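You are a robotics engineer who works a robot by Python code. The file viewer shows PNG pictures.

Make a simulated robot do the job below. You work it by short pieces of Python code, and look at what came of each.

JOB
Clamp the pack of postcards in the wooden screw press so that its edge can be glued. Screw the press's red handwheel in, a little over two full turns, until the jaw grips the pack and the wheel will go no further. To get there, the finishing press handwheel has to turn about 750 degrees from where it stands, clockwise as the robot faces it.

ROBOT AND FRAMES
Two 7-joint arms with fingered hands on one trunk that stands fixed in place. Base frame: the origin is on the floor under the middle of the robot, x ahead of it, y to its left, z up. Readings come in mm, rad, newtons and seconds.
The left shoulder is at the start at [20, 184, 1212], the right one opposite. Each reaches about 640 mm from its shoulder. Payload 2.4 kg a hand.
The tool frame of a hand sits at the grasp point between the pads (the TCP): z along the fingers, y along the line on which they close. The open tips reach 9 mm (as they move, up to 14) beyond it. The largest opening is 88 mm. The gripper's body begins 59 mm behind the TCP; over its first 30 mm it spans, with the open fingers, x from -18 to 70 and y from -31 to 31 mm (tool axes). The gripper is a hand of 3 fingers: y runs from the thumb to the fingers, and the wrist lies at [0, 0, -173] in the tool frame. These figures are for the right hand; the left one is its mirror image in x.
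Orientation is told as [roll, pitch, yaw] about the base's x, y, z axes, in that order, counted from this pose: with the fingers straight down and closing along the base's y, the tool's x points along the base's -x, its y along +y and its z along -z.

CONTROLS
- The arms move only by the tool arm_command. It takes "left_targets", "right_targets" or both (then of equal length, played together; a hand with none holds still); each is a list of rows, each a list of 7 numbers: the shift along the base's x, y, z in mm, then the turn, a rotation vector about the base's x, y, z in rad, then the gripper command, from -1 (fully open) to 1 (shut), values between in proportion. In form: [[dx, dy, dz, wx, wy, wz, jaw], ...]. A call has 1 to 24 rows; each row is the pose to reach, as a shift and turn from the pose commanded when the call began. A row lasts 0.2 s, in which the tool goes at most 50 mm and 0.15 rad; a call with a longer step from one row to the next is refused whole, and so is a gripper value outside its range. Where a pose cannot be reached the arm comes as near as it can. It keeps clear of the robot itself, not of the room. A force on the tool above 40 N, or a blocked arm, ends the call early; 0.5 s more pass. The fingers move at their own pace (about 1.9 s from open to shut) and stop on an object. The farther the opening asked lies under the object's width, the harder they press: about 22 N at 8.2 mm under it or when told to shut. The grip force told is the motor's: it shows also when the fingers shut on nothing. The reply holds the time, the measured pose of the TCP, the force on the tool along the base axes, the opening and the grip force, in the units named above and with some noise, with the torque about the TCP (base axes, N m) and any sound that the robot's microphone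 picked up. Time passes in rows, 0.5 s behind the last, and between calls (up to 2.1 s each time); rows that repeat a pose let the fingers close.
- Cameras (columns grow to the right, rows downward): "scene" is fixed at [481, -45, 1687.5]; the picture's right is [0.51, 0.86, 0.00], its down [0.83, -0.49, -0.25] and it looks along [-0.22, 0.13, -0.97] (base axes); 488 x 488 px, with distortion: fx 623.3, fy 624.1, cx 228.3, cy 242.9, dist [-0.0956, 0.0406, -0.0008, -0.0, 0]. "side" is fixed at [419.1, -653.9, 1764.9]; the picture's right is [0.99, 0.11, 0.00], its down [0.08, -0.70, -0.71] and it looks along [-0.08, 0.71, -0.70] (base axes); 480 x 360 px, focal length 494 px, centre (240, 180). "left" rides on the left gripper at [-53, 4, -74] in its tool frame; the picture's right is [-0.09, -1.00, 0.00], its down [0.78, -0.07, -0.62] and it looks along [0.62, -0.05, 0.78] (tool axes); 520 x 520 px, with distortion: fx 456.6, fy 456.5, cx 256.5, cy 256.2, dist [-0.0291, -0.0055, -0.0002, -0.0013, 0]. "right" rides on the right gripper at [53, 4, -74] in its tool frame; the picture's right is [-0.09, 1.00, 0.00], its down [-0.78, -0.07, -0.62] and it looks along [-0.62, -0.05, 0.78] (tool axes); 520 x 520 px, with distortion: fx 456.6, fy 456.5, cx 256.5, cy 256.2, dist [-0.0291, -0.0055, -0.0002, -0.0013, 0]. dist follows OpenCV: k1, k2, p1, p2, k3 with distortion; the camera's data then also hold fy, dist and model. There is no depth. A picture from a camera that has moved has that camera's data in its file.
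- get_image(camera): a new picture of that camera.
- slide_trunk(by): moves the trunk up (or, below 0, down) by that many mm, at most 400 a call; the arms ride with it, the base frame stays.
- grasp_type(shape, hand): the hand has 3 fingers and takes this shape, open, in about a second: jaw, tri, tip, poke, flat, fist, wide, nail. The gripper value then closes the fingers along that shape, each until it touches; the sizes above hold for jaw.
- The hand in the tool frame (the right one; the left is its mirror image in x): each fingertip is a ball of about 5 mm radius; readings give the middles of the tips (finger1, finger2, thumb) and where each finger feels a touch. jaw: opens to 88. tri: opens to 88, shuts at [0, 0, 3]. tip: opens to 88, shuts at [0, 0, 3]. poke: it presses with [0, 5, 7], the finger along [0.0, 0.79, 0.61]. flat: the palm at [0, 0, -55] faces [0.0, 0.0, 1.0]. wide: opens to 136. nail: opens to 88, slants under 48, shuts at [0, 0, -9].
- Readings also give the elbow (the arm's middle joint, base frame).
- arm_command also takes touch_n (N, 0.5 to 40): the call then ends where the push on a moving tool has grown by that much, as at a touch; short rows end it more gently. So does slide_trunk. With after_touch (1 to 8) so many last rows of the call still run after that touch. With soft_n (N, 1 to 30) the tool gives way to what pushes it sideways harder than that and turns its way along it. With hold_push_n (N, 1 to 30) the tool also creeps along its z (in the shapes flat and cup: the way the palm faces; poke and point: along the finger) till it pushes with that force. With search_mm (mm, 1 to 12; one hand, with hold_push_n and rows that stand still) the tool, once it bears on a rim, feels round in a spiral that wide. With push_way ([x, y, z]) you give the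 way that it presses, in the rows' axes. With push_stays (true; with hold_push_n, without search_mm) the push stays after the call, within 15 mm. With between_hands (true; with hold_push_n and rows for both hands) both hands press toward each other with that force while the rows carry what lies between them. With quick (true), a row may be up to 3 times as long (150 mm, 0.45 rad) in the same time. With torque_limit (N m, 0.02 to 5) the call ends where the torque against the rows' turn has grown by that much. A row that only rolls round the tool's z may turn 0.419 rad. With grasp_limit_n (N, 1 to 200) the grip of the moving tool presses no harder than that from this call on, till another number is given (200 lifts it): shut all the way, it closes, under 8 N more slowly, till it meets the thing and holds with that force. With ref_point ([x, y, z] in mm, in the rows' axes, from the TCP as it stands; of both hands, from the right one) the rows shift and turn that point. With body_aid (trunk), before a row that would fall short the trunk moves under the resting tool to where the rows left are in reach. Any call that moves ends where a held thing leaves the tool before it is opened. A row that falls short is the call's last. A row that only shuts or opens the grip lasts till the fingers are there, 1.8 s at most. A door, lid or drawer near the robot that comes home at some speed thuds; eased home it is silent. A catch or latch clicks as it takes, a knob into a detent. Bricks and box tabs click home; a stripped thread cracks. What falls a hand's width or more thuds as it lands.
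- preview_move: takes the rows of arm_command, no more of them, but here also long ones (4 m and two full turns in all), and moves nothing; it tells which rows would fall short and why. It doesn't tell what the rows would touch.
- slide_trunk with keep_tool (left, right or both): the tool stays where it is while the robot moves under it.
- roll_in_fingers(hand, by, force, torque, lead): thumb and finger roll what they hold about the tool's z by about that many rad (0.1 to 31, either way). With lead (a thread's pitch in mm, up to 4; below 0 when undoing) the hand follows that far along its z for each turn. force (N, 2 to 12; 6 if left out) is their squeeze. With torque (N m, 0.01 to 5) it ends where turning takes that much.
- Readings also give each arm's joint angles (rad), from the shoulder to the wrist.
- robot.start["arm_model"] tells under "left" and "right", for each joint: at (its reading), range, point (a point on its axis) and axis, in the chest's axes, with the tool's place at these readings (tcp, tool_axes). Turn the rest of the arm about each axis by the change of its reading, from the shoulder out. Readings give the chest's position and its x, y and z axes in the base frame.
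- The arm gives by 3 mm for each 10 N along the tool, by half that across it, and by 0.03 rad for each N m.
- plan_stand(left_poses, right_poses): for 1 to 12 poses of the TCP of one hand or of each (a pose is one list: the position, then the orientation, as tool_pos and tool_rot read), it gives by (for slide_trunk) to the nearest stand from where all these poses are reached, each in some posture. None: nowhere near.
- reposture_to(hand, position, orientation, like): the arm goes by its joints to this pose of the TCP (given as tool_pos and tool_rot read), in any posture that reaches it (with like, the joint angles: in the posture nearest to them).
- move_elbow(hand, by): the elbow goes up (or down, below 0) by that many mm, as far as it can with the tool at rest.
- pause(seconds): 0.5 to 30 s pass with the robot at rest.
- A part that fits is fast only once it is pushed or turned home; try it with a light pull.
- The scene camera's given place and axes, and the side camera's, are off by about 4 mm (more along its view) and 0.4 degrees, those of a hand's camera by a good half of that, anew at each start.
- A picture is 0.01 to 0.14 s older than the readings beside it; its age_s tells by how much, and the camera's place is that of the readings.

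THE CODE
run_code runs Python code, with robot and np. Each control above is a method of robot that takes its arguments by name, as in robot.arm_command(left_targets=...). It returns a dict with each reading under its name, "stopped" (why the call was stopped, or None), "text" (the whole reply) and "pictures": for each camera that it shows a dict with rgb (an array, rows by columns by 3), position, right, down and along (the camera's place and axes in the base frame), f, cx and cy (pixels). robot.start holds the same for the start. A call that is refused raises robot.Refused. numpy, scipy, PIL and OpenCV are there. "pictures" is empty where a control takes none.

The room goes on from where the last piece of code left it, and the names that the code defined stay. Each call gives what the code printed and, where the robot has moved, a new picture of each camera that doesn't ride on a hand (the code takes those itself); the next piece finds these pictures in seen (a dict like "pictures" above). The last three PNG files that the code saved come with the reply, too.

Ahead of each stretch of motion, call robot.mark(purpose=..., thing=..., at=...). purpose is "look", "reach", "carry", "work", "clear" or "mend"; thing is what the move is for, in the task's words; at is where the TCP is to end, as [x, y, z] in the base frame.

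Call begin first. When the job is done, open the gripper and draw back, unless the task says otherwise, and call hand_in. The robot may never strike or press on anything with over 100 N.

Request:
begin()

```text
The code runs in /workdir/runs/start0.
time_s: 0.0
left_tool_pos: [310.2, 178.9, 1111.5]
left_tool_rot: [-0.001, 0.001, 0.002]
left_force: [-0.1, -0.6, -0.3]
left_wrist_torque: [-0.03, 0.01, 0.0]
left_opening: 87.8
left_gripper_force: 0.0
left_shape: jaw
left_fingertips: [[-7.7, 49.3, 3.2], [8.1, 48.8, 3.0], [0.3, -49.4, 2.8]]
left_joint angles: [2.749, -0.124, -0.07, 1.962, 0.197, -0.801, 1.415]
left_elbow: [133.0, 155.3, 1418.2]
right_tool_pos: [317.3, -72.5, 1134.2]
right_tool_rot: [0.001, -0.001, 0.001]
right_force: [-0.9, 0.4, 0.5]
right_wrist_torque: [0.01, 0.02, -0.06]
right_opening: 88.1
right_gripper_force: 0.1
right_shape: jaw
right_fingertips: [[8.7, 49.2, 3.5], [-8.4, 49.2, 4.2], [-0.1, -50.3, 3.3]]
right_joint angles: [2.62, 0.093, 0.565, 1.773, -0.41, -0.997, -0.871]
right_elbow: [160.3, -191.7, 1407.5]
trunk travel left (down, up): [-425.0, 405.0]
chest position: [0.5, 0.1, 1211.3]
chest axes: [[1.0, 0.0002, -0.0002], [-0.0002, 1.0, 0.0], [0.0002, 0.0, 1.0]]
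at 0 s; pictures: scene, side
```

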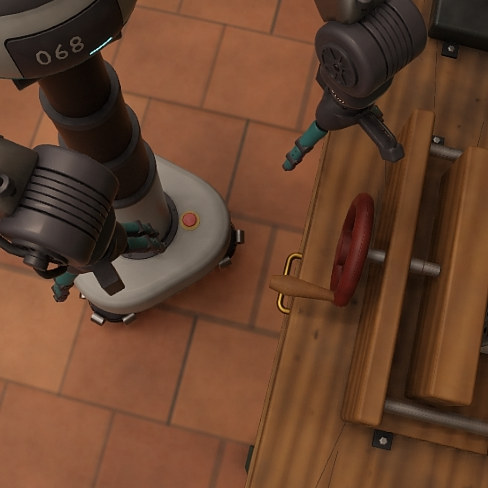

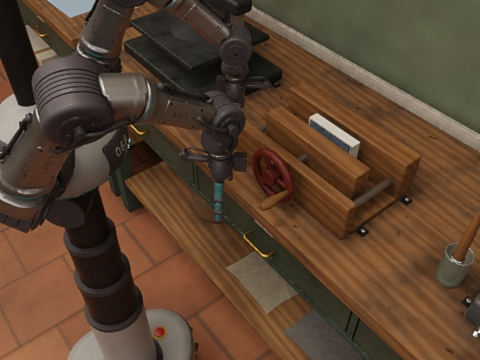

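```python
import numpy as np, cv2, json
from PIL import Image
print(robot.start.keys())
print(robot.start['arm_model'])
P0=robot.start['pictures']
for k,p in P0.items():
    print(k,{a:b for a,b in p.items() if a!='rgb'})
def crop(p,box,s,name):
    im=Image.fromarray(np.asarray(p['rgb']).astype(np.uint8)).crop(box)
    im=im.resize((im.width*s,im.height*s),Image.BICUBIC); im.save(name)
crop(P0['scene'],(250,170,488,460),4,'a.png')
crop(P0['side'],(230,80,430,260),5,'b.png')
r=robot.get_image(camera='right'); l=robot.get_image(camera='left')
R0=r['pictures']['right'];L0=l['pictures']['left']
Image.fromarray(np.hstack([L0['rgb'],R0['rgb']]).astype(np.uint8)).save('c.png')
print(r['text'])
```

```text
dict_keys(['stopped', 'text', 'time_s', 'left_tool_pos', 'left_tool_rot', 'left_force', 'left_wrist_torque', 'left_opening', 'left_gripper_force', 'left_shape', 'left_fingertips', 'left_joint angles', 'left_elbow', 'right_tool_pos', 'right_tool_rot', 'right_force', 'right_wrist_torque', 'right_opening', 'right_gripper_force', 'right_shape', 'right_fingertips', 'right_joint angles', 'right_elbow', 'trunk travel left (down, up)', 'chest position', 'chest axes', 'pictures', 'arm_model'])
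{'left': {'at': [2.74907, -0.12409, -0.06964, 1.96245, 0.19722, -0.8018, 1.41564], 'range': [[-1.15192, 2.96706], [-0.40143, 2.56563], [-2.56563, 2.56563], [0.03491, 2.51327], [-2.86234, 2.86234], [-2.00713, 2.00713], [-3.00197, 3.00197]], 'point': [[19.7, 123.2, 0.2], [19.7, 184.3, 0.2], [46.9, 175.4, 66.0], [134.7, 156.5, 209.8], [203.3, 162.0, 179.1], [310.0, 178.7, 74.7], [310.0, 178.7, 19.7]], 'axis': [[0.0, -1.0, 0.0], [-0.924, 0.0, 0.3824], [-0.3794, 0.1238, -0.9169], [-0.0171, 0.9899, 0.1408], [-0.7102, -0.1111, 0.6952], [0.1546, -0.988, 0.0], [-0.0003, 0.0, 1.0]], 'slides': [False, False, False, False, False, False, False], 'tcp': [310.0, 178.7, -98.3], 'tool_axes': [[-1.0, -0.0002, -0.0003], [-0.0002, 1.0, 0.0], [0.0003, 0.0, -1.0]]}, 'right': {'at': [2.61991, 0.09233, 0.56566, 1.77291, -0.41033, -0.99571, -0.87109], 'range': [[-1.15192, 2.96706], [-0.40143, 2.56563], [-2.56563, 2.56563], [0.03491, 2.51327], [-2.86234, 2.86234], [-2.00713, 2.00713], [-3.00197, 3.00197]], 'point': [[19.7, -123.2, 0.2], [19.7, -184.3, 0.2], [55.3, -191.0, 62.2], [158.2, -192.4, 196.9], [220.2, -153.7, 178.7], [316.6, -72.5, 97.1], [316.6, -72.4, 42.1]], 'axis': [[0.0, -1.0, 0.0], [0.8671, 0.0, -0.4981], [0.496, -0.0923, 0.8634], [-0.4259, 0.8406, 0.3345], [0.6418, 0.5413, -0.5432], [0.645, -0.7642, 0.0005], [0.0009, 0.0001, -1.0]], 'slides': [False, False, False, False, False, False, False], 'tcp': [316.7, -72.4, -76.0], 'tool_axes': [[-1.0, -0.0013, -0.0009], [-0.0013, 1.0, 0.0001], [0.0009, 0.0001, -1.0]]}}
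scene {'position': array([ 481. ,  -45. , 1687.5]), 'right': array([0.5119, 0.859 , 0.    ]), 'down': array([ 0.8307, -0.495 , -0.2547]), 'along': array([-0.2188,  0.1304, -0.967 ]), 'f': 623.3, 'cx': 228.3, 'cy': 242.9, 'fy': 624.1, 'dist': array([-0.0956,  0.0406, -0.0008, -0.    ,  0.    ]), 'model': 'radial', 'age_s': 0.025}
right {'position': array([ 265.2,  -67.5, 1209.6]), 'right': array([8.350e-02, 9.965e-01, 4.000e-04]), 'down': array([ 0.7804, -0.0656,  0.6218]), 'along': array([ 0.6196, -0.0516, -0.7833]), 'f': 456.6, 'cx': 256.5, 'cy': 256.2, 'fy': 456.5, 'dist': array([-0.0291, -0.0055, -0.0002, -0.0013,  0.    ]), 'model': 'radial', 'age_s': 0.045}
left {'position': array([ 363.5,  183.2, 1187.3]), 'right': array([ 8.510e-02, -9.964e-01,  4.000e-04]), 'down': array([-0.78  , -0.0664,  0.6221]), 'along': array([-0.6199, -0.0533, -0.7829]), 'f': 456.6, 'cx': 256.5, 'cy': 256.2, 'fy': 456.5, 'dist': array([-0.0291, -0.0055, -0.0002, -0.0013,  0.    ]), 'model': 'radial', 'age_s': 0.052}
side {'position': array([ 419.1, -653.9, 1764.9]), 'right': array([0.9937, 0.1123, 0.    ]), 'down': array([ 0.079 , -0.6996, -0.7101]), 'along': array([-0.0797,  0.7057, -0.7041]), 'f': 494.5, 'cx': 240.0, 'cy': 180.0, 'age_s': 0.044}
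taken
at 0 s; pictures: a.png, b.png, c.png
```

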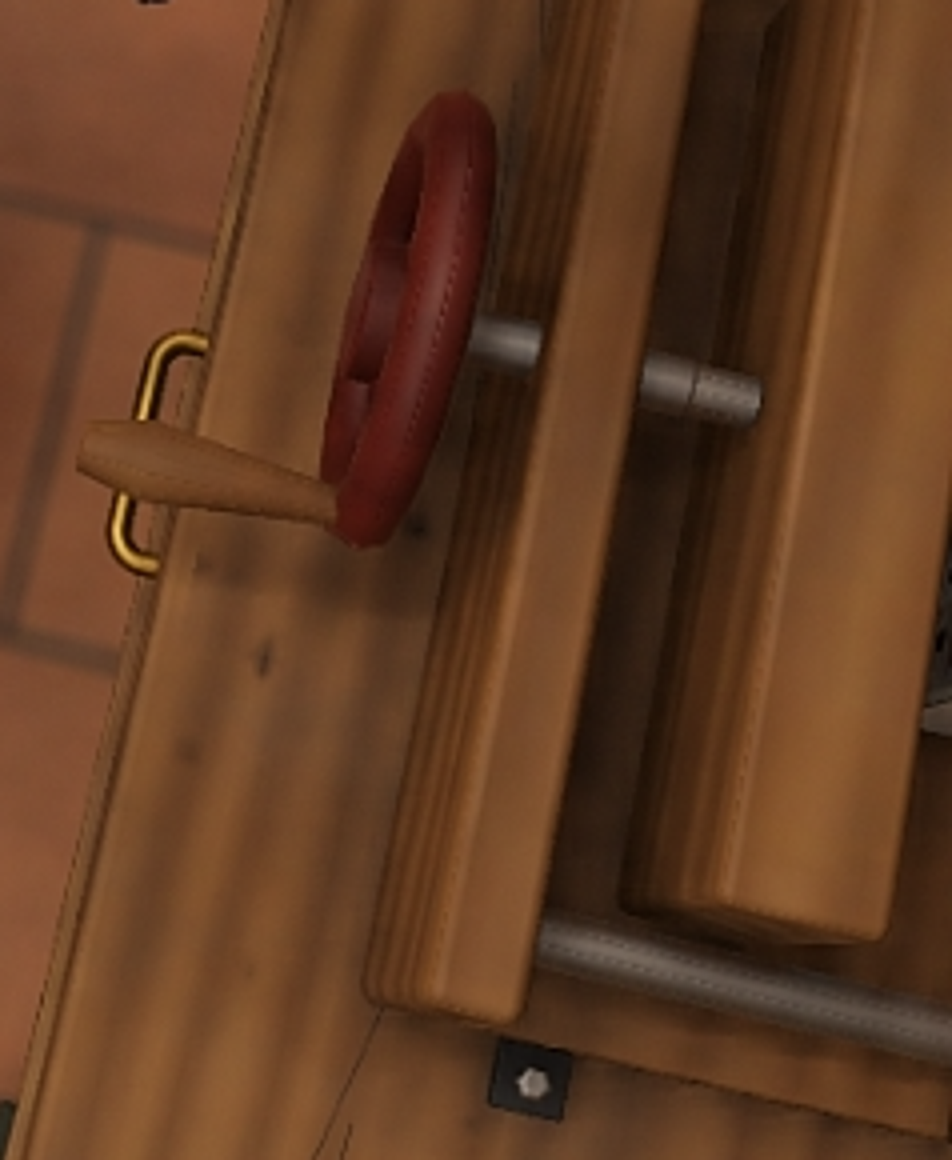

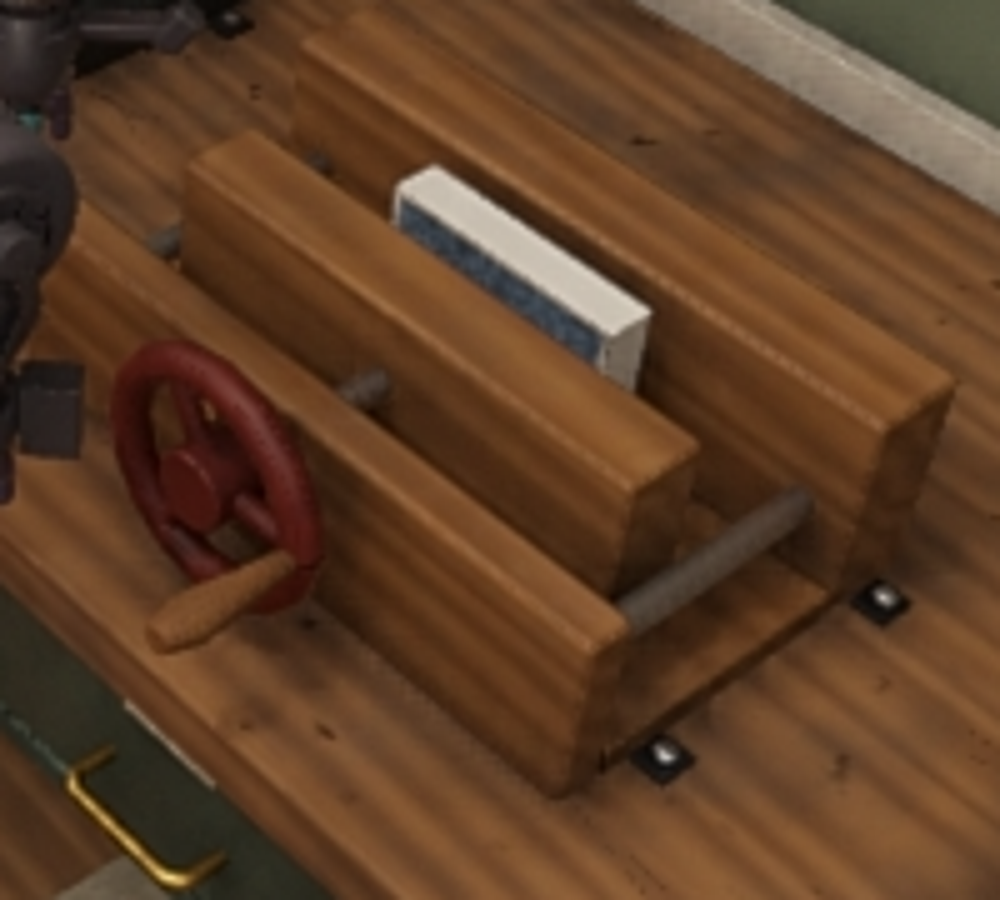

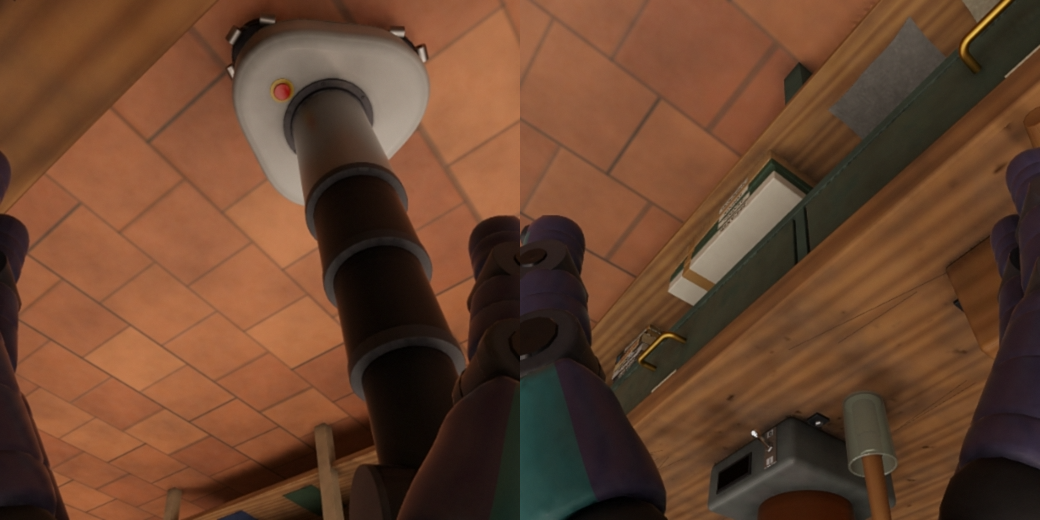

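```python
def Kd(p):
    K=np.array([[p['f'],0,p['cx']],[0,p.get('fy',p['f']),p['cy']],[0,0,1.]])
    d=np.array(p.get('dist',np.zeros(5)),float)
    return K,d
def Rc(p): return np.array([p['right'],p['down'],p['along']],float)
def ray(p,uv):
    K,d=Kd(p)
    x=cv2.undistortPoints(np.array([[uv]],float),K,d)[0,0]
    v=Rc(p).T@np.array([x[0],x[1],1]); return np.array(p['position'],float),v/np.linalg.norm(v)
def proj(p,X):
    K,d=Kd(p); X=np.atleast_2d(X).astype(float)
    Xc=(X-np.array(p['position']))@Rc(p).T
    return cv2.projectPoints(Xc,np.zeros(3),np.zeros(3),K,d)[0][:,0]
def tri(obs):
    A=np.zeros((3,3));b=np.zeros(3);rs=[]
    for p,uv in obs:
        o,v=ray(p,uv);M=np.eye(3)-np.outer(v,v);A+=M;b+=M@o;rs.append((o,M))
    X=np.linalg.solve(A,b)
    return X,[np.linalg.norm(M@(X-o)) for o,M in rs]
sa=lambda u,v:(250+u/4-.5,170+v/4-.5)
sb=lambda u,v:(230+u/5-.5,80+v/5-.5)
pts={'tip':((82,447),(160,636)),'root':((338,505),(290,562)),'barFR':((445,1000),(592,652)),'barBR':((522,1015),(632,625)),
'jawF':((722,900),(632,490)),'jawB':((885,935),(697,447)),'bolt':((533,1082),(663,752)),'screwjaw':((757,400),(385,383)),'barbot':((372,997),(555,795)),'hub':((345,325),(188,490))}
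T={}
for k,(a,b) in pts.items():
    X,e=tri([(P0['scene'],sa(*a)),(P0['side'],sb(*b))]);T[k]=X;print(k,X.round(1),np.round(e,1))
crop(P0['scene'],(262,185,392,315),8,'a.png')
crop(P0['side'],(240,138,320,218),12,'b.png')
crop(P0['scene'],(0,0,488,488),2,'c.png')
```

```text
tip [383.7  70.6 965.7] [0.7 0.7]
root [437.4 127.4 959.8] [1.4 1.4]
barFR [569.4  73.8 974.6] [0.2 0.2]
barBR [585.3  89.5 976.7] [1.3 1.3]
jawF [ 585.   148.8 1000.4] [0.9 0.9]
jawB [616.5 182.8 997.8] [0.5 0.5]
bolt [616.3  98.9 883.9] [0. 0.]
screwjaw [477.1 254.2 959.3] [2.3 2.3]
barbot [567.6  70.2 881.2] [0.9 0.9]
hub [391.3 156.6 971. ] [1.2 1.2]
at 0 s; pictures: a.png, b.png, c.png
```

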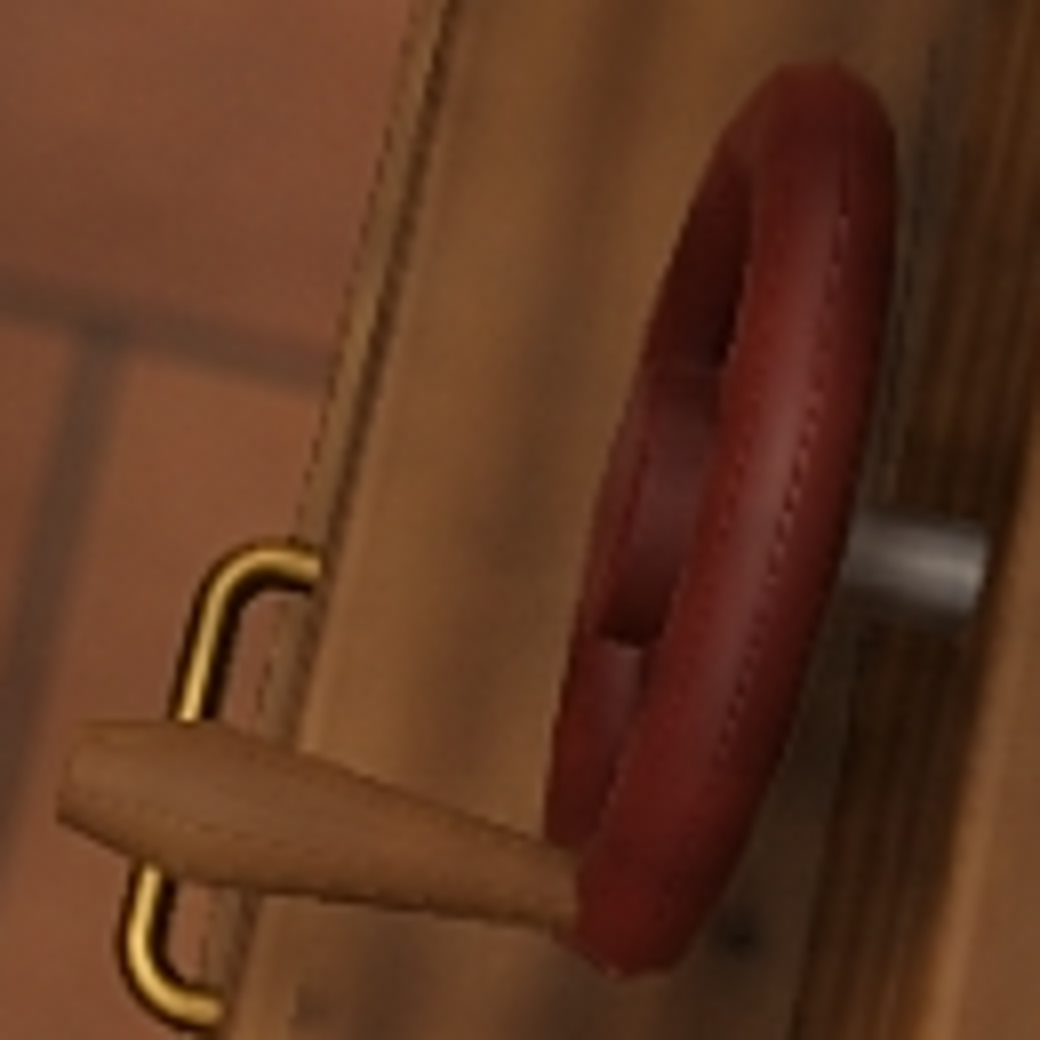

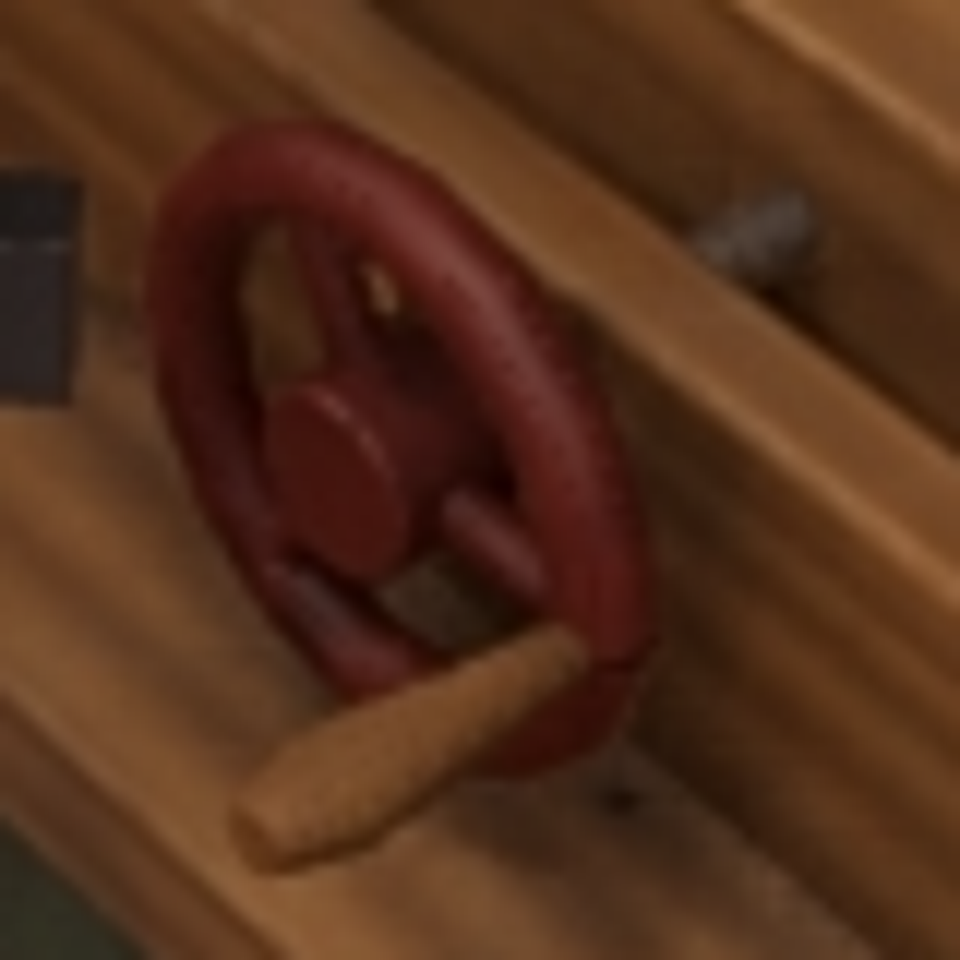

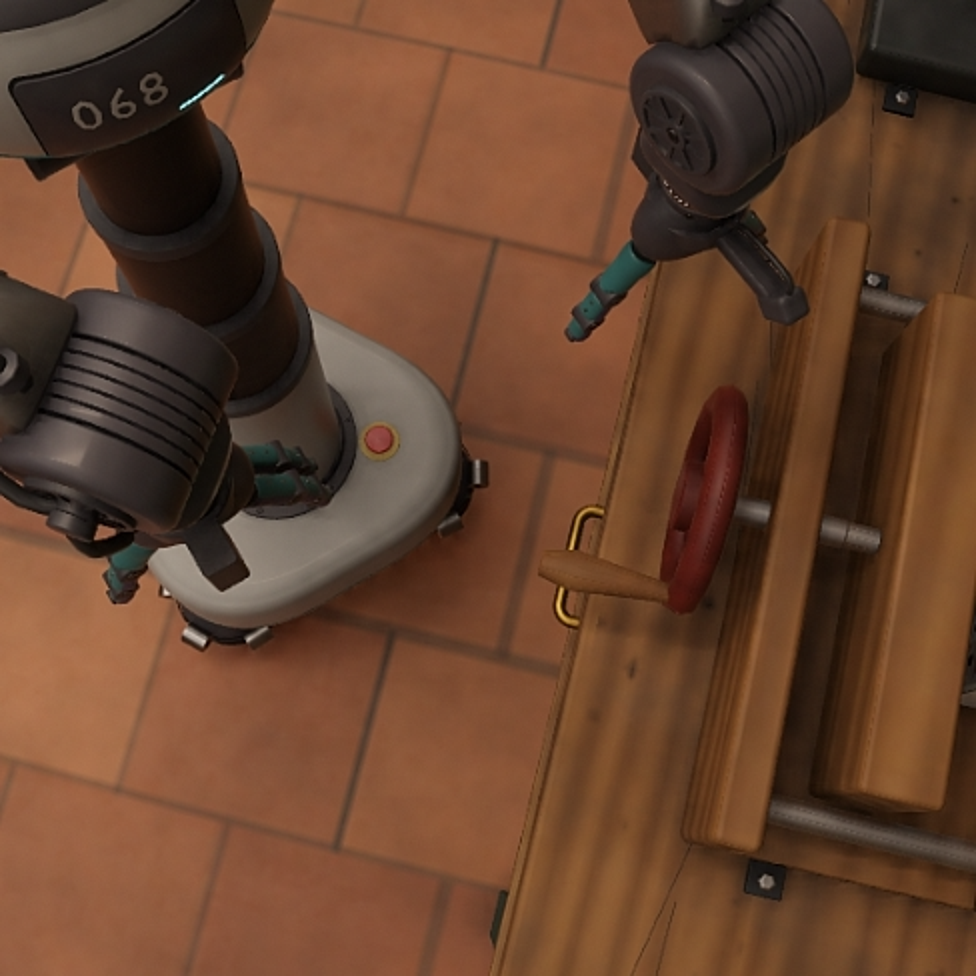

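```python
from scipy.optimize import least_squares
s8=lambda u,v:(262+u/8-.5,185+v/8-.5)
s12=lambda u,v:(240+u/12-.5,138+v/12-.5)
A=[(810,60),(850,70),(880,100),(898,170),(895,270),(880,390),(850,530),(820,660),(770,800),(720,900),(680,960),(625,978),(585,955),(545,820),(555,730),(580,590),(650,320),(690,200),(735,110),(770,75)]
B=[(290,120),(350,125),(430,170),(510,245),(570,340),(620,460),(655,590),(655,650),(630,725),(580,765),(520,778),(350,700),(290,640),(210,510),(160,380),(145,310),(160,205),(215,145)]
Bi=[(242,300),(250,240),(290,212),(350,232),(420,300),(480,400),(520,500),(548,600)]
rays=[ray(P0['scene'],s8(*a)) for a in A]+[ray(P0['side'],s12(*b)) for b in B+Bi]
th=np.linspace(0,2*np.pi,1441)
def axes(yaw):
    a=np.array([np.cos(yaw),np.sin(yaw),0]); r=np.array([np.sin(yaw),-np.cos(yaw),0]); return a,r,np.array([0,0,1.])
def res(x):
    a,r,u=axes(x[3]); pts=x[:3]+x[4]*(np.outer(np.cos(th),r)+np.outer(np.sin(th),u))
    out=[]
    for o,v in rays:
        d=pts-o; d=d-np.outer(d@v,v); out.append(np.linalg.norm(d,axis=1).min()-x[5])
    return np.array(out)
s=least_squares(res,[405,170,965,0.8,58,9],diff_step=1e-4);print(s.x,np.degrees(s.x[3]),s.fun.round(1))
# yaw from long edges
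def onz(p,uv,z):
    o,v=ray(p,uv);return o+v*(z-o[2])/v[2]
s2=lambda u,v:(u/2-.5,v/2-.5)
for nm,p,a,b,z in [('bar back',P0['scene'],s2(868,232),s2(760,845),976),('jaw front',P0['scene'],s2(940,298),s2(861,790),999),('bench',P0['scene'],s2(660,270),s2(500,960),881),
  ('jaw side',P0['side'],sb(187,165),sb(632,490),999),('back side',P0['side'],sb(300,42),sb(885,430),999)]:
    X=onz(p,a,z);Y=onz(p,b,z);d=X-Y;print(nm,X.round(1),Y.round(1),np.degrees(np.arctan2(d[1],d[0]))-90,np.linalg.norm(d))
a,r,u=axes(s.x[3])
for k,(pa,pb) in {'tip':((62,778),(256,838)),'root':((585,890),(570,650)),'bulge':((215,802),(345,772)),'hub':((615,490),(335,485))}.items():
    X,e=tri([(P0['scene'],s8(*pa)),(P0['side'],s12(*pb))]);d=X-s.x[:3];print(k,X.round(1),np.round(e,1),'local',np.round([d@a,d@r,d@u],1))
for k,X in T.items():
    d=X-s.x[:3];print(k,np.round([d@a,d@r,d@u],1))
```

```text
[4.00387398e+02 1.74589516e+02 9.63387900e+02 7.82633606e-01
 6.01028970e+01 9.96222938e+00] 44.84160254015864 [ 1.3  0.9  0.3 -0.1 -0.   0.4  0.3  1.   0.5 -0.3  0.  -0.6 -2.   0.3
  0.7  1.1  1.3  1.5  1.3  1.1 -1.3  0.  -0.   0.1 -0.9 -1.8  0.2  1.1
  2.1  1.3  0.4 -0.9 -0.8 -1.8 -1.4 -0.5 -0.8 -2.1  0.1 -0.2 -1.2 -1.9
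 -0.9  0.9  1.7 -0.1]
bar back [310.  359.2 976. ] [582.7  90.  976. ] 45.375030763348605 383.17312184464186
jaw front [373.3 358.7 999. ] [584.3 149.2 999. ] 45.20644294482227 297.2524278444545
bench [236.  267.1 881. ] [570.6 -68.  881. ] 44.963190602825534 473.5184501331131
jaw side [373.1 364.5 999. ] [586.2 150.3 999. ] 44.84982740896126 302.0439919188659
back side [425.9 480.9 999. ] [702.2 202.5 999. ] 44.79273987610645 392.2158504066427
tip [382.9  69.8 964.1] [0.1 0.1] local [-86.2  62.    0.7]
root [437.  128.3 959.4] [0.6 0.6] local [-6.7 58.7 -4. ]
bulge [397.8  87.2 964.9] [0.2 0.2] local [-63.5  60.1   1.5]
hub [389.2 164.7 962.5] [1.3 1.3] local [-14.9  -0.8  -0.9]
tip [-85.2  62.    2.3]
root [-7.  59.6 -3.6]
barFR [ 48.8 190.6  11.2]
barBR [ 71.1 190.7  13.4]
jawF [112.7 148.5  37. ]
jawB [159.  146.6  34.5]
bolt [ 99.7 205.9 -79.5]
screwjaw [110.6  -2.3  -4.1]
barbot [ 44.9 191.9 -82.2]
hub [-19.2   6.4   7.6]
at 0 s; pictures: none, as the robot has not moved
```

```python
from scipy.spatial.transform import Rotation as Rot
C=s.x[:3].copy(); yaw=np.radians(45.0); a,r,u=axes(yaw); RC=60.
R0m=np.diag([-1.,1,-1])
def rpy(Rm): return Rot.from_matrix(Rm@R0m.T).as_euler('xyz')
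def fromrpy(e): return Rot.from_euler('xyz',e).as_matrix()@R0m
def toolR(roll=0,tilt=0):
    z=a*np.cos(tilt)-u*np.sin(tilt); x=u*np.cos(tilt)+a*np.sin(tilt); y=np.cross(z,x)
    return Rot.from_rotvec(z*roll).as_matrix()@np.column_stack([x,y,z])
def hp(phi,ax=-58): # phi clockwise from 3 o'clock
    return C+a*ax+RC*(r*np.cos(phi)-u*np.sin(phi))
st=robot.start
for roll in [0,np.pi,np.pi/2,-np.pi/2]:
    Rt=toolR(roll)
    poses=[list(hp(p))+list(rpy(Rt)) for p in np.radians(np.arange(0,360,45))]+[list(hp(0,-130))+list(rpy(Rt))]
    print(roll,rpy(Rt).round(3),robot.plan_stand(right_poses=poses)['text'])
    w=Rot.from_matrix(Rt@fromrpy(st['right_tool_rot']).T).as_rotvec()
    rows=[list(hp(0,-130)-st['right_tool_pos'])+list(w)+[0]]+[list(hp(p)-st['right_tool_pos'])+list(w)+[0] for p in np.radians(np.arange(0,361,30))]
    print(robot.preview_move(right_targets=rows)['text'])
# drawer pull
for k,(pa,pb) in {'pullL':((160,348),(72,778)),'pullR':((122,560),(178,882))}.items():
    X,e=tri([(P0['scene'],sa(*pa)),(P0['side'],sb(*pb))]);d=X-C;print(k,X.round(1),np.round(e,1),'local',np.round([d@a,d@r,d@u],1))
```

```text
solution.py:74: UserWarning: Gimbal lock detected. Setting third angle to zero since it is not possible to uniquely determine all angles.
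0 [2.356 1.571 0.   ] by: -100.0
every row is in reach
right fingertips at the last pose, as now bent (base frame): [[439.0, 59.0, 973.0], [439.0, 59.0, 957.0], [368.0, 129.0, 965.0]]
3.141592653589793 [ 0.785 -1.571  0.   ] by: -100.0
every row is in reach
right fingertips at the last pose, as now bent (base frame): [[370.0, 129.0, 957.0], [370.0, 129.0, 973.0], [439.0, 58.0, 965.0]]
1.5707963267948966 [-1.571  0.     2.356] by: -100.0
right hand would fall short: row 1, 2, 3, 4, 5, 6, 7, 8, 9, 10, 11, 12, 13, 14 (row 1: joint 2, 5 at its end (1 is at the shoulder); short by 61.0 mm and 0.75 rad; another posture of the arm reaches the last pose; with body_aid the robot looks for a place from which the rows are in reach)
right fingertips at the last pose, as now bent (base frame): [[410.0, 88.0, 916.0], [399.0, 100.0, 916.0], [404.0, 93.0, 1015.0]]
-1.5707963267948966 [ 1.571  0.    -0.785] by: -100.0
every row is in reach
right fingertips at the last pose, as now bent (base frame): [[399.0, 100.0, 1014.0], [410.0, 88.0, 1014.0], [404.0, 93.0, 915.0]]
pullL [338.5 148.5 765.3] [0.1 0.1] local [ -62.2  -25.3 -198.1]
pullR [398.5  94.3 757.5] [0.7 0.7] local [ -58.1   55.5 -205.9]
at 0 s; pictures: scene, side
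```

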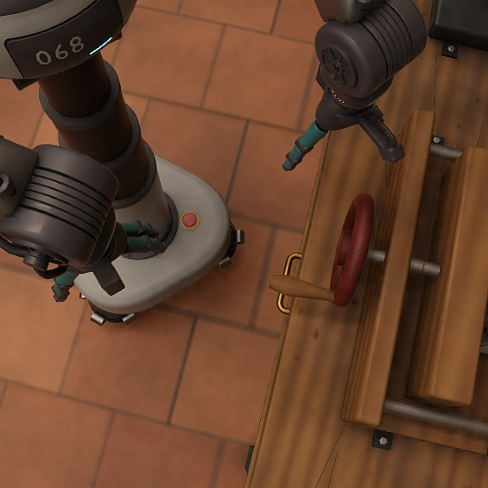

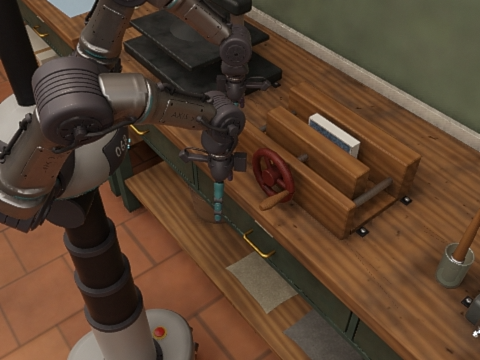

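```python
AM=robot.start['arm_model']
def fk(q,hand='right',chest=np.array([0.5,0.1,1211.3])):
    m=AM[hand];R=np.eye(3);t=np.zeros(3);ps=[]
    for i in range(7):
        p=np.array(m['point'][i]);ax=np.array(m['axis'][i]);ax=ax/np.linalg.norm(ax)
        ps.append(R@p+t+chest)
        Ri=Rot.from_rotvec(ax*(q[i]-m['at'][i])).as_matrix()
        t=R@(p-Ri@p)+t;R=R@Ri
    return R@np.array(m['tcp'])+t+chest,R@np.array(m['tool_axes']).T,np.array(ps)
rng=np.array(AM['right']['range'])
def ik(P,Rt,q0,chest=np.array([0.5,0.1,1211.3]),hand='right',wmid=0.0):
    def f(q):
        p,R,_=fk(q,hand,chest)
        return np.r_[(p-P),200*Rot.from_matrix(R@Rt.T).as_rotvec(),0.5*(q-q0),wmid*(q-rng.mean(1))/(rng[:,1]-rng[:,0])]
    s_=least_squares(f,np.clip(q0,rng[:,0]+1e-3,rng[:,1]-1e-3),bounds=(rng[:,0],rng[:,1]));return s_.x,np.linalg.norm(s_.fun[:6])
from scipy.spatial.transform import Slerp
for roll in [0,np.pi]:
  for dz in [0,-100]:
    ch=np.array([0.5,0.1,1211.3+dz]);q=np.array(AM['right']['at']);Rt=toolR(roll)
    p0,Rs,_=fk(q,'right',ch);sl=Slerp([0,1],Rot.from_matrix([Rs,Rt]))
    for t in np.linspace(0,1,15)[1:]:
        q,e=ik(p0+(hp(0,-130)-p0)*t,sl(t).as_matrix(),q,ch,wmid=0.5)
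    print('roll',roll,'dz',dz,q.round(2),round(e,1),fk(q,'right',ch)[2][3].round())
    for p in range(0,361,60):
        q,e=ik(hp(np.radians(p)),Rt,q,ch,wmid=0.5);print('  ',p,q.round(2),round(e,1),fk(q,'right',ch)[2][3].round())
print(rng.round(2).tolist())
```

```text
roll 0 dz 0 [ 0.14  0.3   2.33  1.72 -0.52  0.04 -0.74] 0.0 [  71. -238.  982.]
   0 [ 0.5   0.18  2.05  1.37 -1.52  0.21  0.48] 0.0 [ 145. -203. 1007.]
   60 [ 0.58  0.09  1.73  1.09 -1.77  0.49  0.9 ] 0.0 [ 156. -179. 1013.]
   120 [ 0.49 -0.02  1.72  1.11 -1.65  0.54  0.66] 0.0 [ 136. -154. 1003.]
   180 [ 0.53  0.    1.68  1.4  -1.18  0.61  0.16] 0.0 [ 143. -158. 1006.]
   240 [ 0.7   0.12  1.66  1.64 -0.83  0.69 -0.04] 0.0 [ 178. -186. 1030.]
   300 [ 0.77  0.25  1.71  1.63 -0.84  0.55  0.08] 0.0 [ 188. -219. 1043.]
   360 [ 0.77  0.25  1.62  1.37 -1.3   0.5   0.62] 0.0 [ 188. -218. 1042.]
roll 0 dz -100 [ 0.78  0.6   1.76  2.1  -0.59  0.63 -0.12] 0.0 [ 173. -297.  964.]
   0 [ 0.9   0.35  1.76  1.75 -0.56  0.54 -0.08] 0.0 [ 206. -241.  969.]
   60 [ 0.73  0.25  1.75  1.61 -0.86  0.52  0.06] 0.0 [ 182. -217.  937.]
   120 [ 0.69  0.11  1.67  1.63 -0.85  0.67 -0.03] 0.0 [ 175. -186.  927.]
   180 [ 0.79  0.04  1.64  1.78 -0.62  0.87 -0.22] 0.0 [ 192. -168.  944.]
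   240 [ 0.97  0.12  1.7   1.92 -0.38  0.93 -0.29] 0.0 [ 220. -187.  978.]
   300 [ 1.03  0.29  1.74  1.9  -0.33  0.75 -0.23] 0.0 [ 225. -229.  993.]
   360 [ 0.88  0.34  1.77  1.75 -0.55  0.54 -0.1 ] 0.0 [ 205. -241.  967.]
roll 3.141592653589793 dz 0 [ 1.56 -0.28  0.16  1.72 -0.5   1.64 -1.79] 0.0 [ 249. -114. 1182.]
   0 [ 1.5  -0.33  0.24  1.37 -0.47  1.33 -1.74] 0.0 [ 242. -101. 1171.]
   60 [ 1.23 -0.37  0.22  1.09 -0.5   1.28 -1.79] 0.0 [ 221.  -93. 1114.]
   120 [ 1.16 -0.4   0.4   1.11 -0.52  1.28 -2.01] 0.0 [ 208.  -81. 1102.]
   180 [ 1.34 -0.4   0.57  1.4  -0.43  1.35 -2.19] 0.0 [ 224.  -78. 1140.]
   240 [ 1.55 -0.27  0.68  1.65 -0.42  1.33 -2.23] 0.0 [ 246. -106. 1187.]
   300 [ 1.59 -0.11  0.63  1.63 -0.55  1.23 -2.12] 0.0 [ 257. -142. 1194.]
   360 [ 1.4  -0.09  0.56  1.37 -0.72  1.17 -1.98] 0.0 [ 250. -148. 1150.]
roll 3.141592653589793 dz -100 [ 2.01 -0.3   0.27  2.1  -0.4   1.62 -1.72] 0.0 [ 236. -107. 1184.]
   0 [ 1.95 -0.32  0.35  1.75 -0.36  1.32 -1.7 ] 0.0 [ 238.  -99. 1171.]
   60 [ 1.72 -0.38  0.36  1.61 -0.35  1.37 -1.82] 0.0 [ 241.  -88. 1119.]
   120 [ 1.64 -0.4   0.54  1.63 -0.31  1.39 -2.06] 0.0 [ 236.  -78. 1103.]
   180 [ 1.79 -0.39  0.74  1.78 -0.19  1.39 -2.19] 0.0 [ 234.  -77. 1139.]
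   240 [ 1.96 -0.22  0.83  1.92 -0.18  1.29 -2.21] 0.0 [ 239. -113. 1182.]
   300 [ 1.96 -0.05  0.75  1.9  -0.35  1.16 -2.14] 0.0 [ 248. -155. 1183.]
   360 [ 1.77 -0.01  0.66  1.75 -0.54  1.15 -2.07] 0.0 [ 259. -166. 1139.]
[[-1.15, 2.97], [-0.4, 2.57], [-2.57, 2.57], [0.03, 2.51], [-2.86, 2.86], [-2.01, 2.01], [-3.0, 3.0]]
at 0 s; pictures: none, as the robot has not moved
```

```python
def trap(n,k=3):
    v=np.ones(n)
    for i in range(k): v[i]=v[-1-i]=(i+1)/(k+1)
    return np.cumsum(v)/v.sum()
Rt=toolR(0)
p_start=np.array(st['right_tool_pos']); R_start=fromrpy([0,0,0])
goal=hp(0,-125)
w=Rot.from_matrix(Rt@R_start.T).as_rotvec()
ts=trap(22)
rowsR=[list((goal-p_start)*t**1.3)+list(w*t)+[-1+0.75*min(1,t*1.3)] for t in ts]
tl=np.r_[trap(10),np.ones(12)]
rowsL=[list(np.array([-40,60,70.])*t)+[0,0,0,-1] for t in tl]
pv=robot.preview_move(right_targets=rowsR,left_targets=rowsL);print(pv['text'])
if 'every row is in reach' in pv['text']:
    robot.mark(purpose='reach',thing='crank handle of the red handwheel',at=[float(x) for x in goal])
    o=robot.arm_command(right_targets=rowsR,left_targets=rowsL);print(o['text'])
    R1=robot.get_image(camera='right')['pictures']['right'];crop(R1,(0,0,520,520),2,'a.png')
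    print(goal,Rot.from_matrix(fromrpy(o['right_tool_rot'])@Rt.T).as_rotvec())
```

```text
every row is in reach
left fingertips at the last pose, as now bent (base frame): [[278.0, 288.0, 1180.0], [262.0, 288.0, 1180.0], [270.0, 189.0, 1180.0]]
right fingertips at the last pose, as now bent (base frame): [[392.0, 12.0, 973.0], [392.0, 12.0, 957.0], [321.0, 81.0, 965.0]]
time_s: 5.4
left_tool_pos: [271.6, 238.1, 1182.9]
left_tool_rot: [-0.001, 0.001, 0.002]
left_force: [0.1, -0.1, -0.2]
left_wrist_torque: [-0.04, 0.0, -0.03]
left_opening: 87.8
left_gripper_force: 0.0
left_shape: jaw
left_fingertips: [[-7.7, 49.3, 3.2], [8.1, 48.8, 3.0], [0.3, -49.4, 2.8]]
left_joint angles: [2.964, -0.192, -0.384, 1.991, 0.278, -1.07, 1.08]
left_elbow: [86.5, 145.8, 1441.6]
right_tool_pos: [353.7, 44.1, 964.7]
right_tool_rot: [0.613, 1.567, -1.739]
right_force: [0.1, 0.1, 0.5]
right_wrist_torque: [-0.01, 0.01, -0.01]
right_opening: 55.1
right_gripper_force: 0.0
right_shape: jaw
right_fingertips: [[8.2, 31.9, 3.8], [-8.0, 31.9, 4.3], [-0.2, -33.5, 3.1]]
right_joint angles: [0.152, 0.29, 2.334, 1.714, -0.232, 0.047, -1.031]
right_elbow: [75.7, -233.4, 983.5]
left joints allow a turn about the tool's z of: [4.014, -2.094]
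right joints allow a turn about the tool's z of: [5.76, -3.491]
trunk travel left (down, up): [-425.0, 405.0]
chest position: [0.4, 0.1, 1211.7]
chest axes: [[1.0, 0.0, -0.0002], [0.0, 1.0, 0.0], [0.0002, 0.0, 1.0]]
[354.42545726  43.77476171 963.38790038] [-0.00374141  0.0006434   0.00419449]
at 5 s; pictures: scene, side, a.png
```

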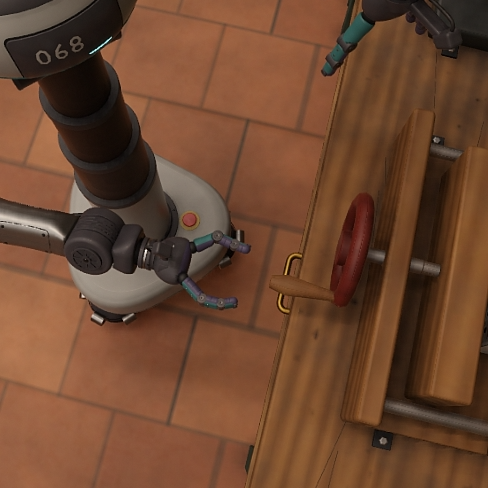

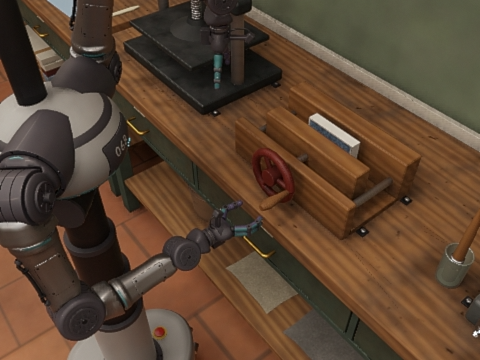

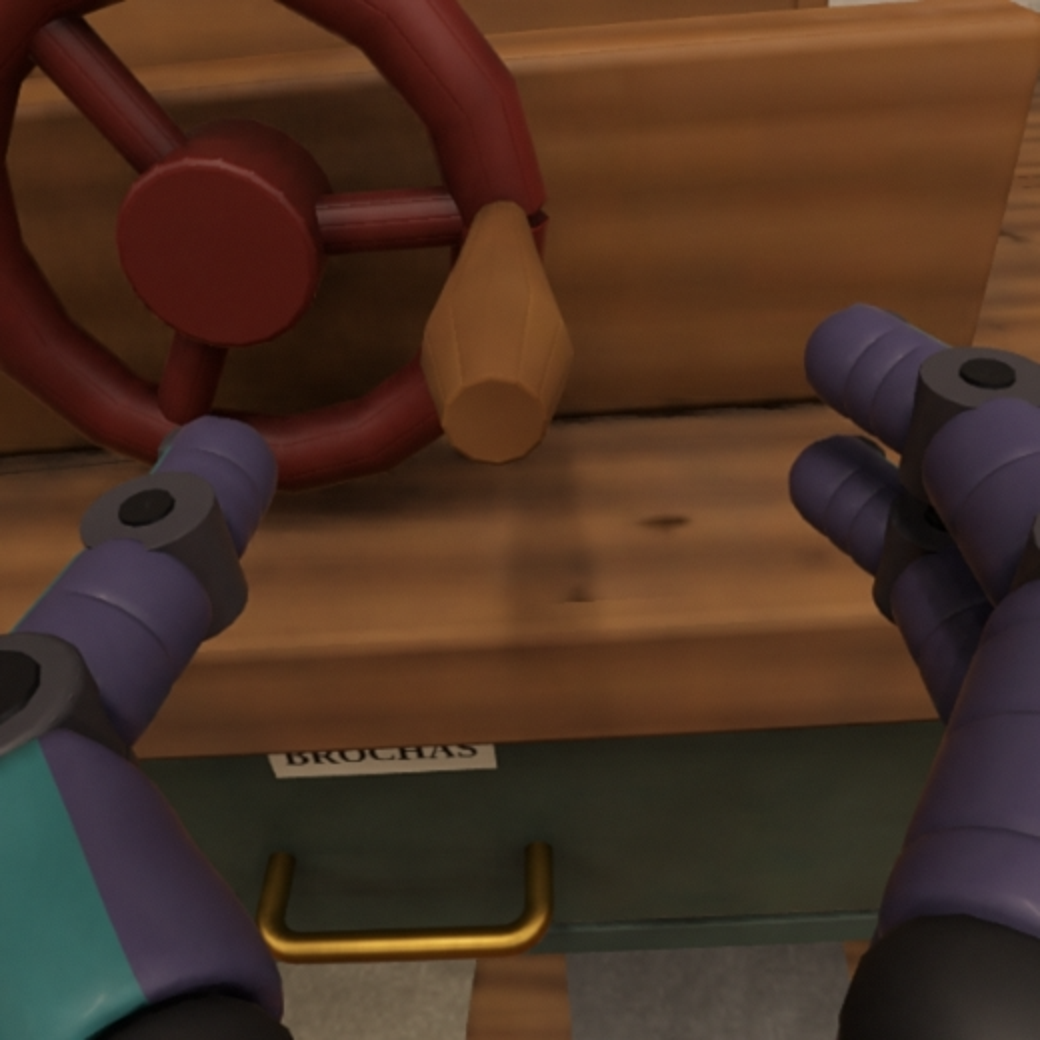

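```python
def loc(X): d=np.array(X)-C; return np.round([d@a,d@r,d@u],1)
for k,(pa,pb,pc) in {'tip':((62,778),(256,838),(495,420)),'hub':((615,490),(335,485),(220,252))}.items():
    X,e=tri([(P0['scene'],s8(*pa)),(P0['side'],s12(*pb)),(R1,s2(*pc))]);print(k,X.round(1),np.round(e,1),'local',loc(X))
def onplane(p,uv,ax):
    o_,v=ray(p,uv);return o_+v*((C+a*ax-o_)@a)/(v@a)
for ax in (-84,-86,-88): print('tip',ax,loc(onplane(R1,s2(495,420),ax)))
for ax in (-15,-18,-21): print('hub',ax,loc(onplane(R1,s2(220,252),ax)))
print('bulge',loc(onplane(R1,s2(422,352),-63)),loc(onplane(R1,s2(573,350),-63)))
print('bench edge',loc(onz(R1,s2(260,655),881)),loc(onz(R1,s2(860,625),881)))
print('bar foot',loc(onz(R1,s2(10,457),881)),loc(onz(R1,s2(800,402),881)))
# rim fit with hand camera too
Hc=[(455,0),(515,80),(545,195),(440,436),(370,473),(290,489),(95,448),(0,372),(280,3),(355,48),(428,128),(458,205),(420,358),(360,398),(275,417),(150,392),(72,325),(22,245),(6,160),(20,70)]
rays_h=[ray(R1,s2(*h)) for h in Hc]
rays_old=rays
rays=rays_old+rays_h
s_all=least_squares(res,s.x,diff_step=1e-4);print(s_all.x,loc(s_all.x[:3]),np.degrees(s_all.x[3]),s_all.fun.round(1))
rays=rays_h
s_h=least_squares(lambda x:res(np.r_[x[:3],yaw,60,x[3]]),np.r_[C,10],diff_step=1e-4);print(s_h.x,loc(s_h.x[:3]),s_h.fun.round(1))
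# check fixed cameras against the known fingertips
Rm=fromrpy(o['right_tool_rot']);tips=np.array(o['right_tool_pos'])+np.array(o['right_fingertips'])@Rm.T
def overlay(p,X,box,sc,name):
    im=np.array(Image.fromarray(np.asarray(p['rgb']).astype(np.uint8)).crop(box).resize(((box[2]-box[0])*sc,(box[3]-box[1])*sc),Image.BICUBIC))
    for q in proj(p,X): cv2.circle(im,(int((q[0]+.5-box[0])*sc),int((q[1]+.5-box[1])*sc)),3,(0,255,0),-1)
    Image.fromarray(im).save(name)
circ=np.array([hp(t,0) for t in np.radians(np.arange(0,360,15))]+[hp(0,-86),hp(0,-63),C-18*a])
overlay(seen['scene'],np.vstack([tips,circ]),(200,180,400,330),5,'a.png')
overlay(seen['side'],np.vstack([tips,circ]),(200,140,320,250),8,'b.png')
overlay(R1,np.vstack([tips,circ]),(0,0,520,520),2,'c.png')
```

```text
tip [380.4  76.  949. ] [3.7 5.9 3.9] local [-83.8  55.6 -14.4]
hub [387.9 171.5 948.7] [3.1 5.3 3.1] local [-11.   -6.6 -14.7]
tip -84 [-84.   54.  -18.7]
tip -86 [-86.   54.2 -17.4]
tip -88 [-88.   54.4 -16.1]
hub -15 [-15.   -5.2 -16.5]
hub -18 [-18.   -4.1 -15.3]
hub -21 [-21.   -2.9 -14.1]
bulge [-63.   41.5 -17.8] [-63.   66.6 -19.4]
bench edge [-68.6  -1.7 -82.4] [-69.5 121.4 -82.4]
bar foot [ 13.8 -93.6 -82.4] [ 14.2 129.4 -82.4]
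[3.98443001e+02 1.83840499e+02 9.47232898e+02 7.81661016e-01
 6.25391183e+01 9.60693431e+00] [  5.2  -7.9 -16.2] 44.785877212235334 [-0.2 -2.8 -4.1 -3.5 -2.8 -2.2 -2.  -1.2 -1.5 -1.9 -0.2  1.6  1.7  3.9
  4.2  4.5  4.5  4.5  3.5  1.9  3.   4.8  4.8  4.7  3.1  1.6  2.1  1.9
  0.6 -2.7 -5.2 -6.4 -5.8 -6.  -4.7 -3.1 -1.2  0.3  3.5  0.3 -4.7 -5.8
 -4.5 -2.2 -0.6 -1.1 -3.5 -1.2 -0.5  1.4  2.1  2.7  4.2  2.7  5.4  4.8
  2.7  0.9 -2.1 -1.9 -2.5 -3.8 -1.4  0.3  2.4  2.8]
[394.74039404 177.88540091 945.57319239   9.68341002] [ -1.7  -6.3 -17.8] [-0.4  1.   0.4 -1.2 -1.  -0.7  1.3  0.6  0.6  0.6 -0.3 -0.8 -0.6  0.5
  0.3 -1.5  0.   0.4  1.  -0.3]
at 5 s; pictures: a.png, b.png, c.png
```

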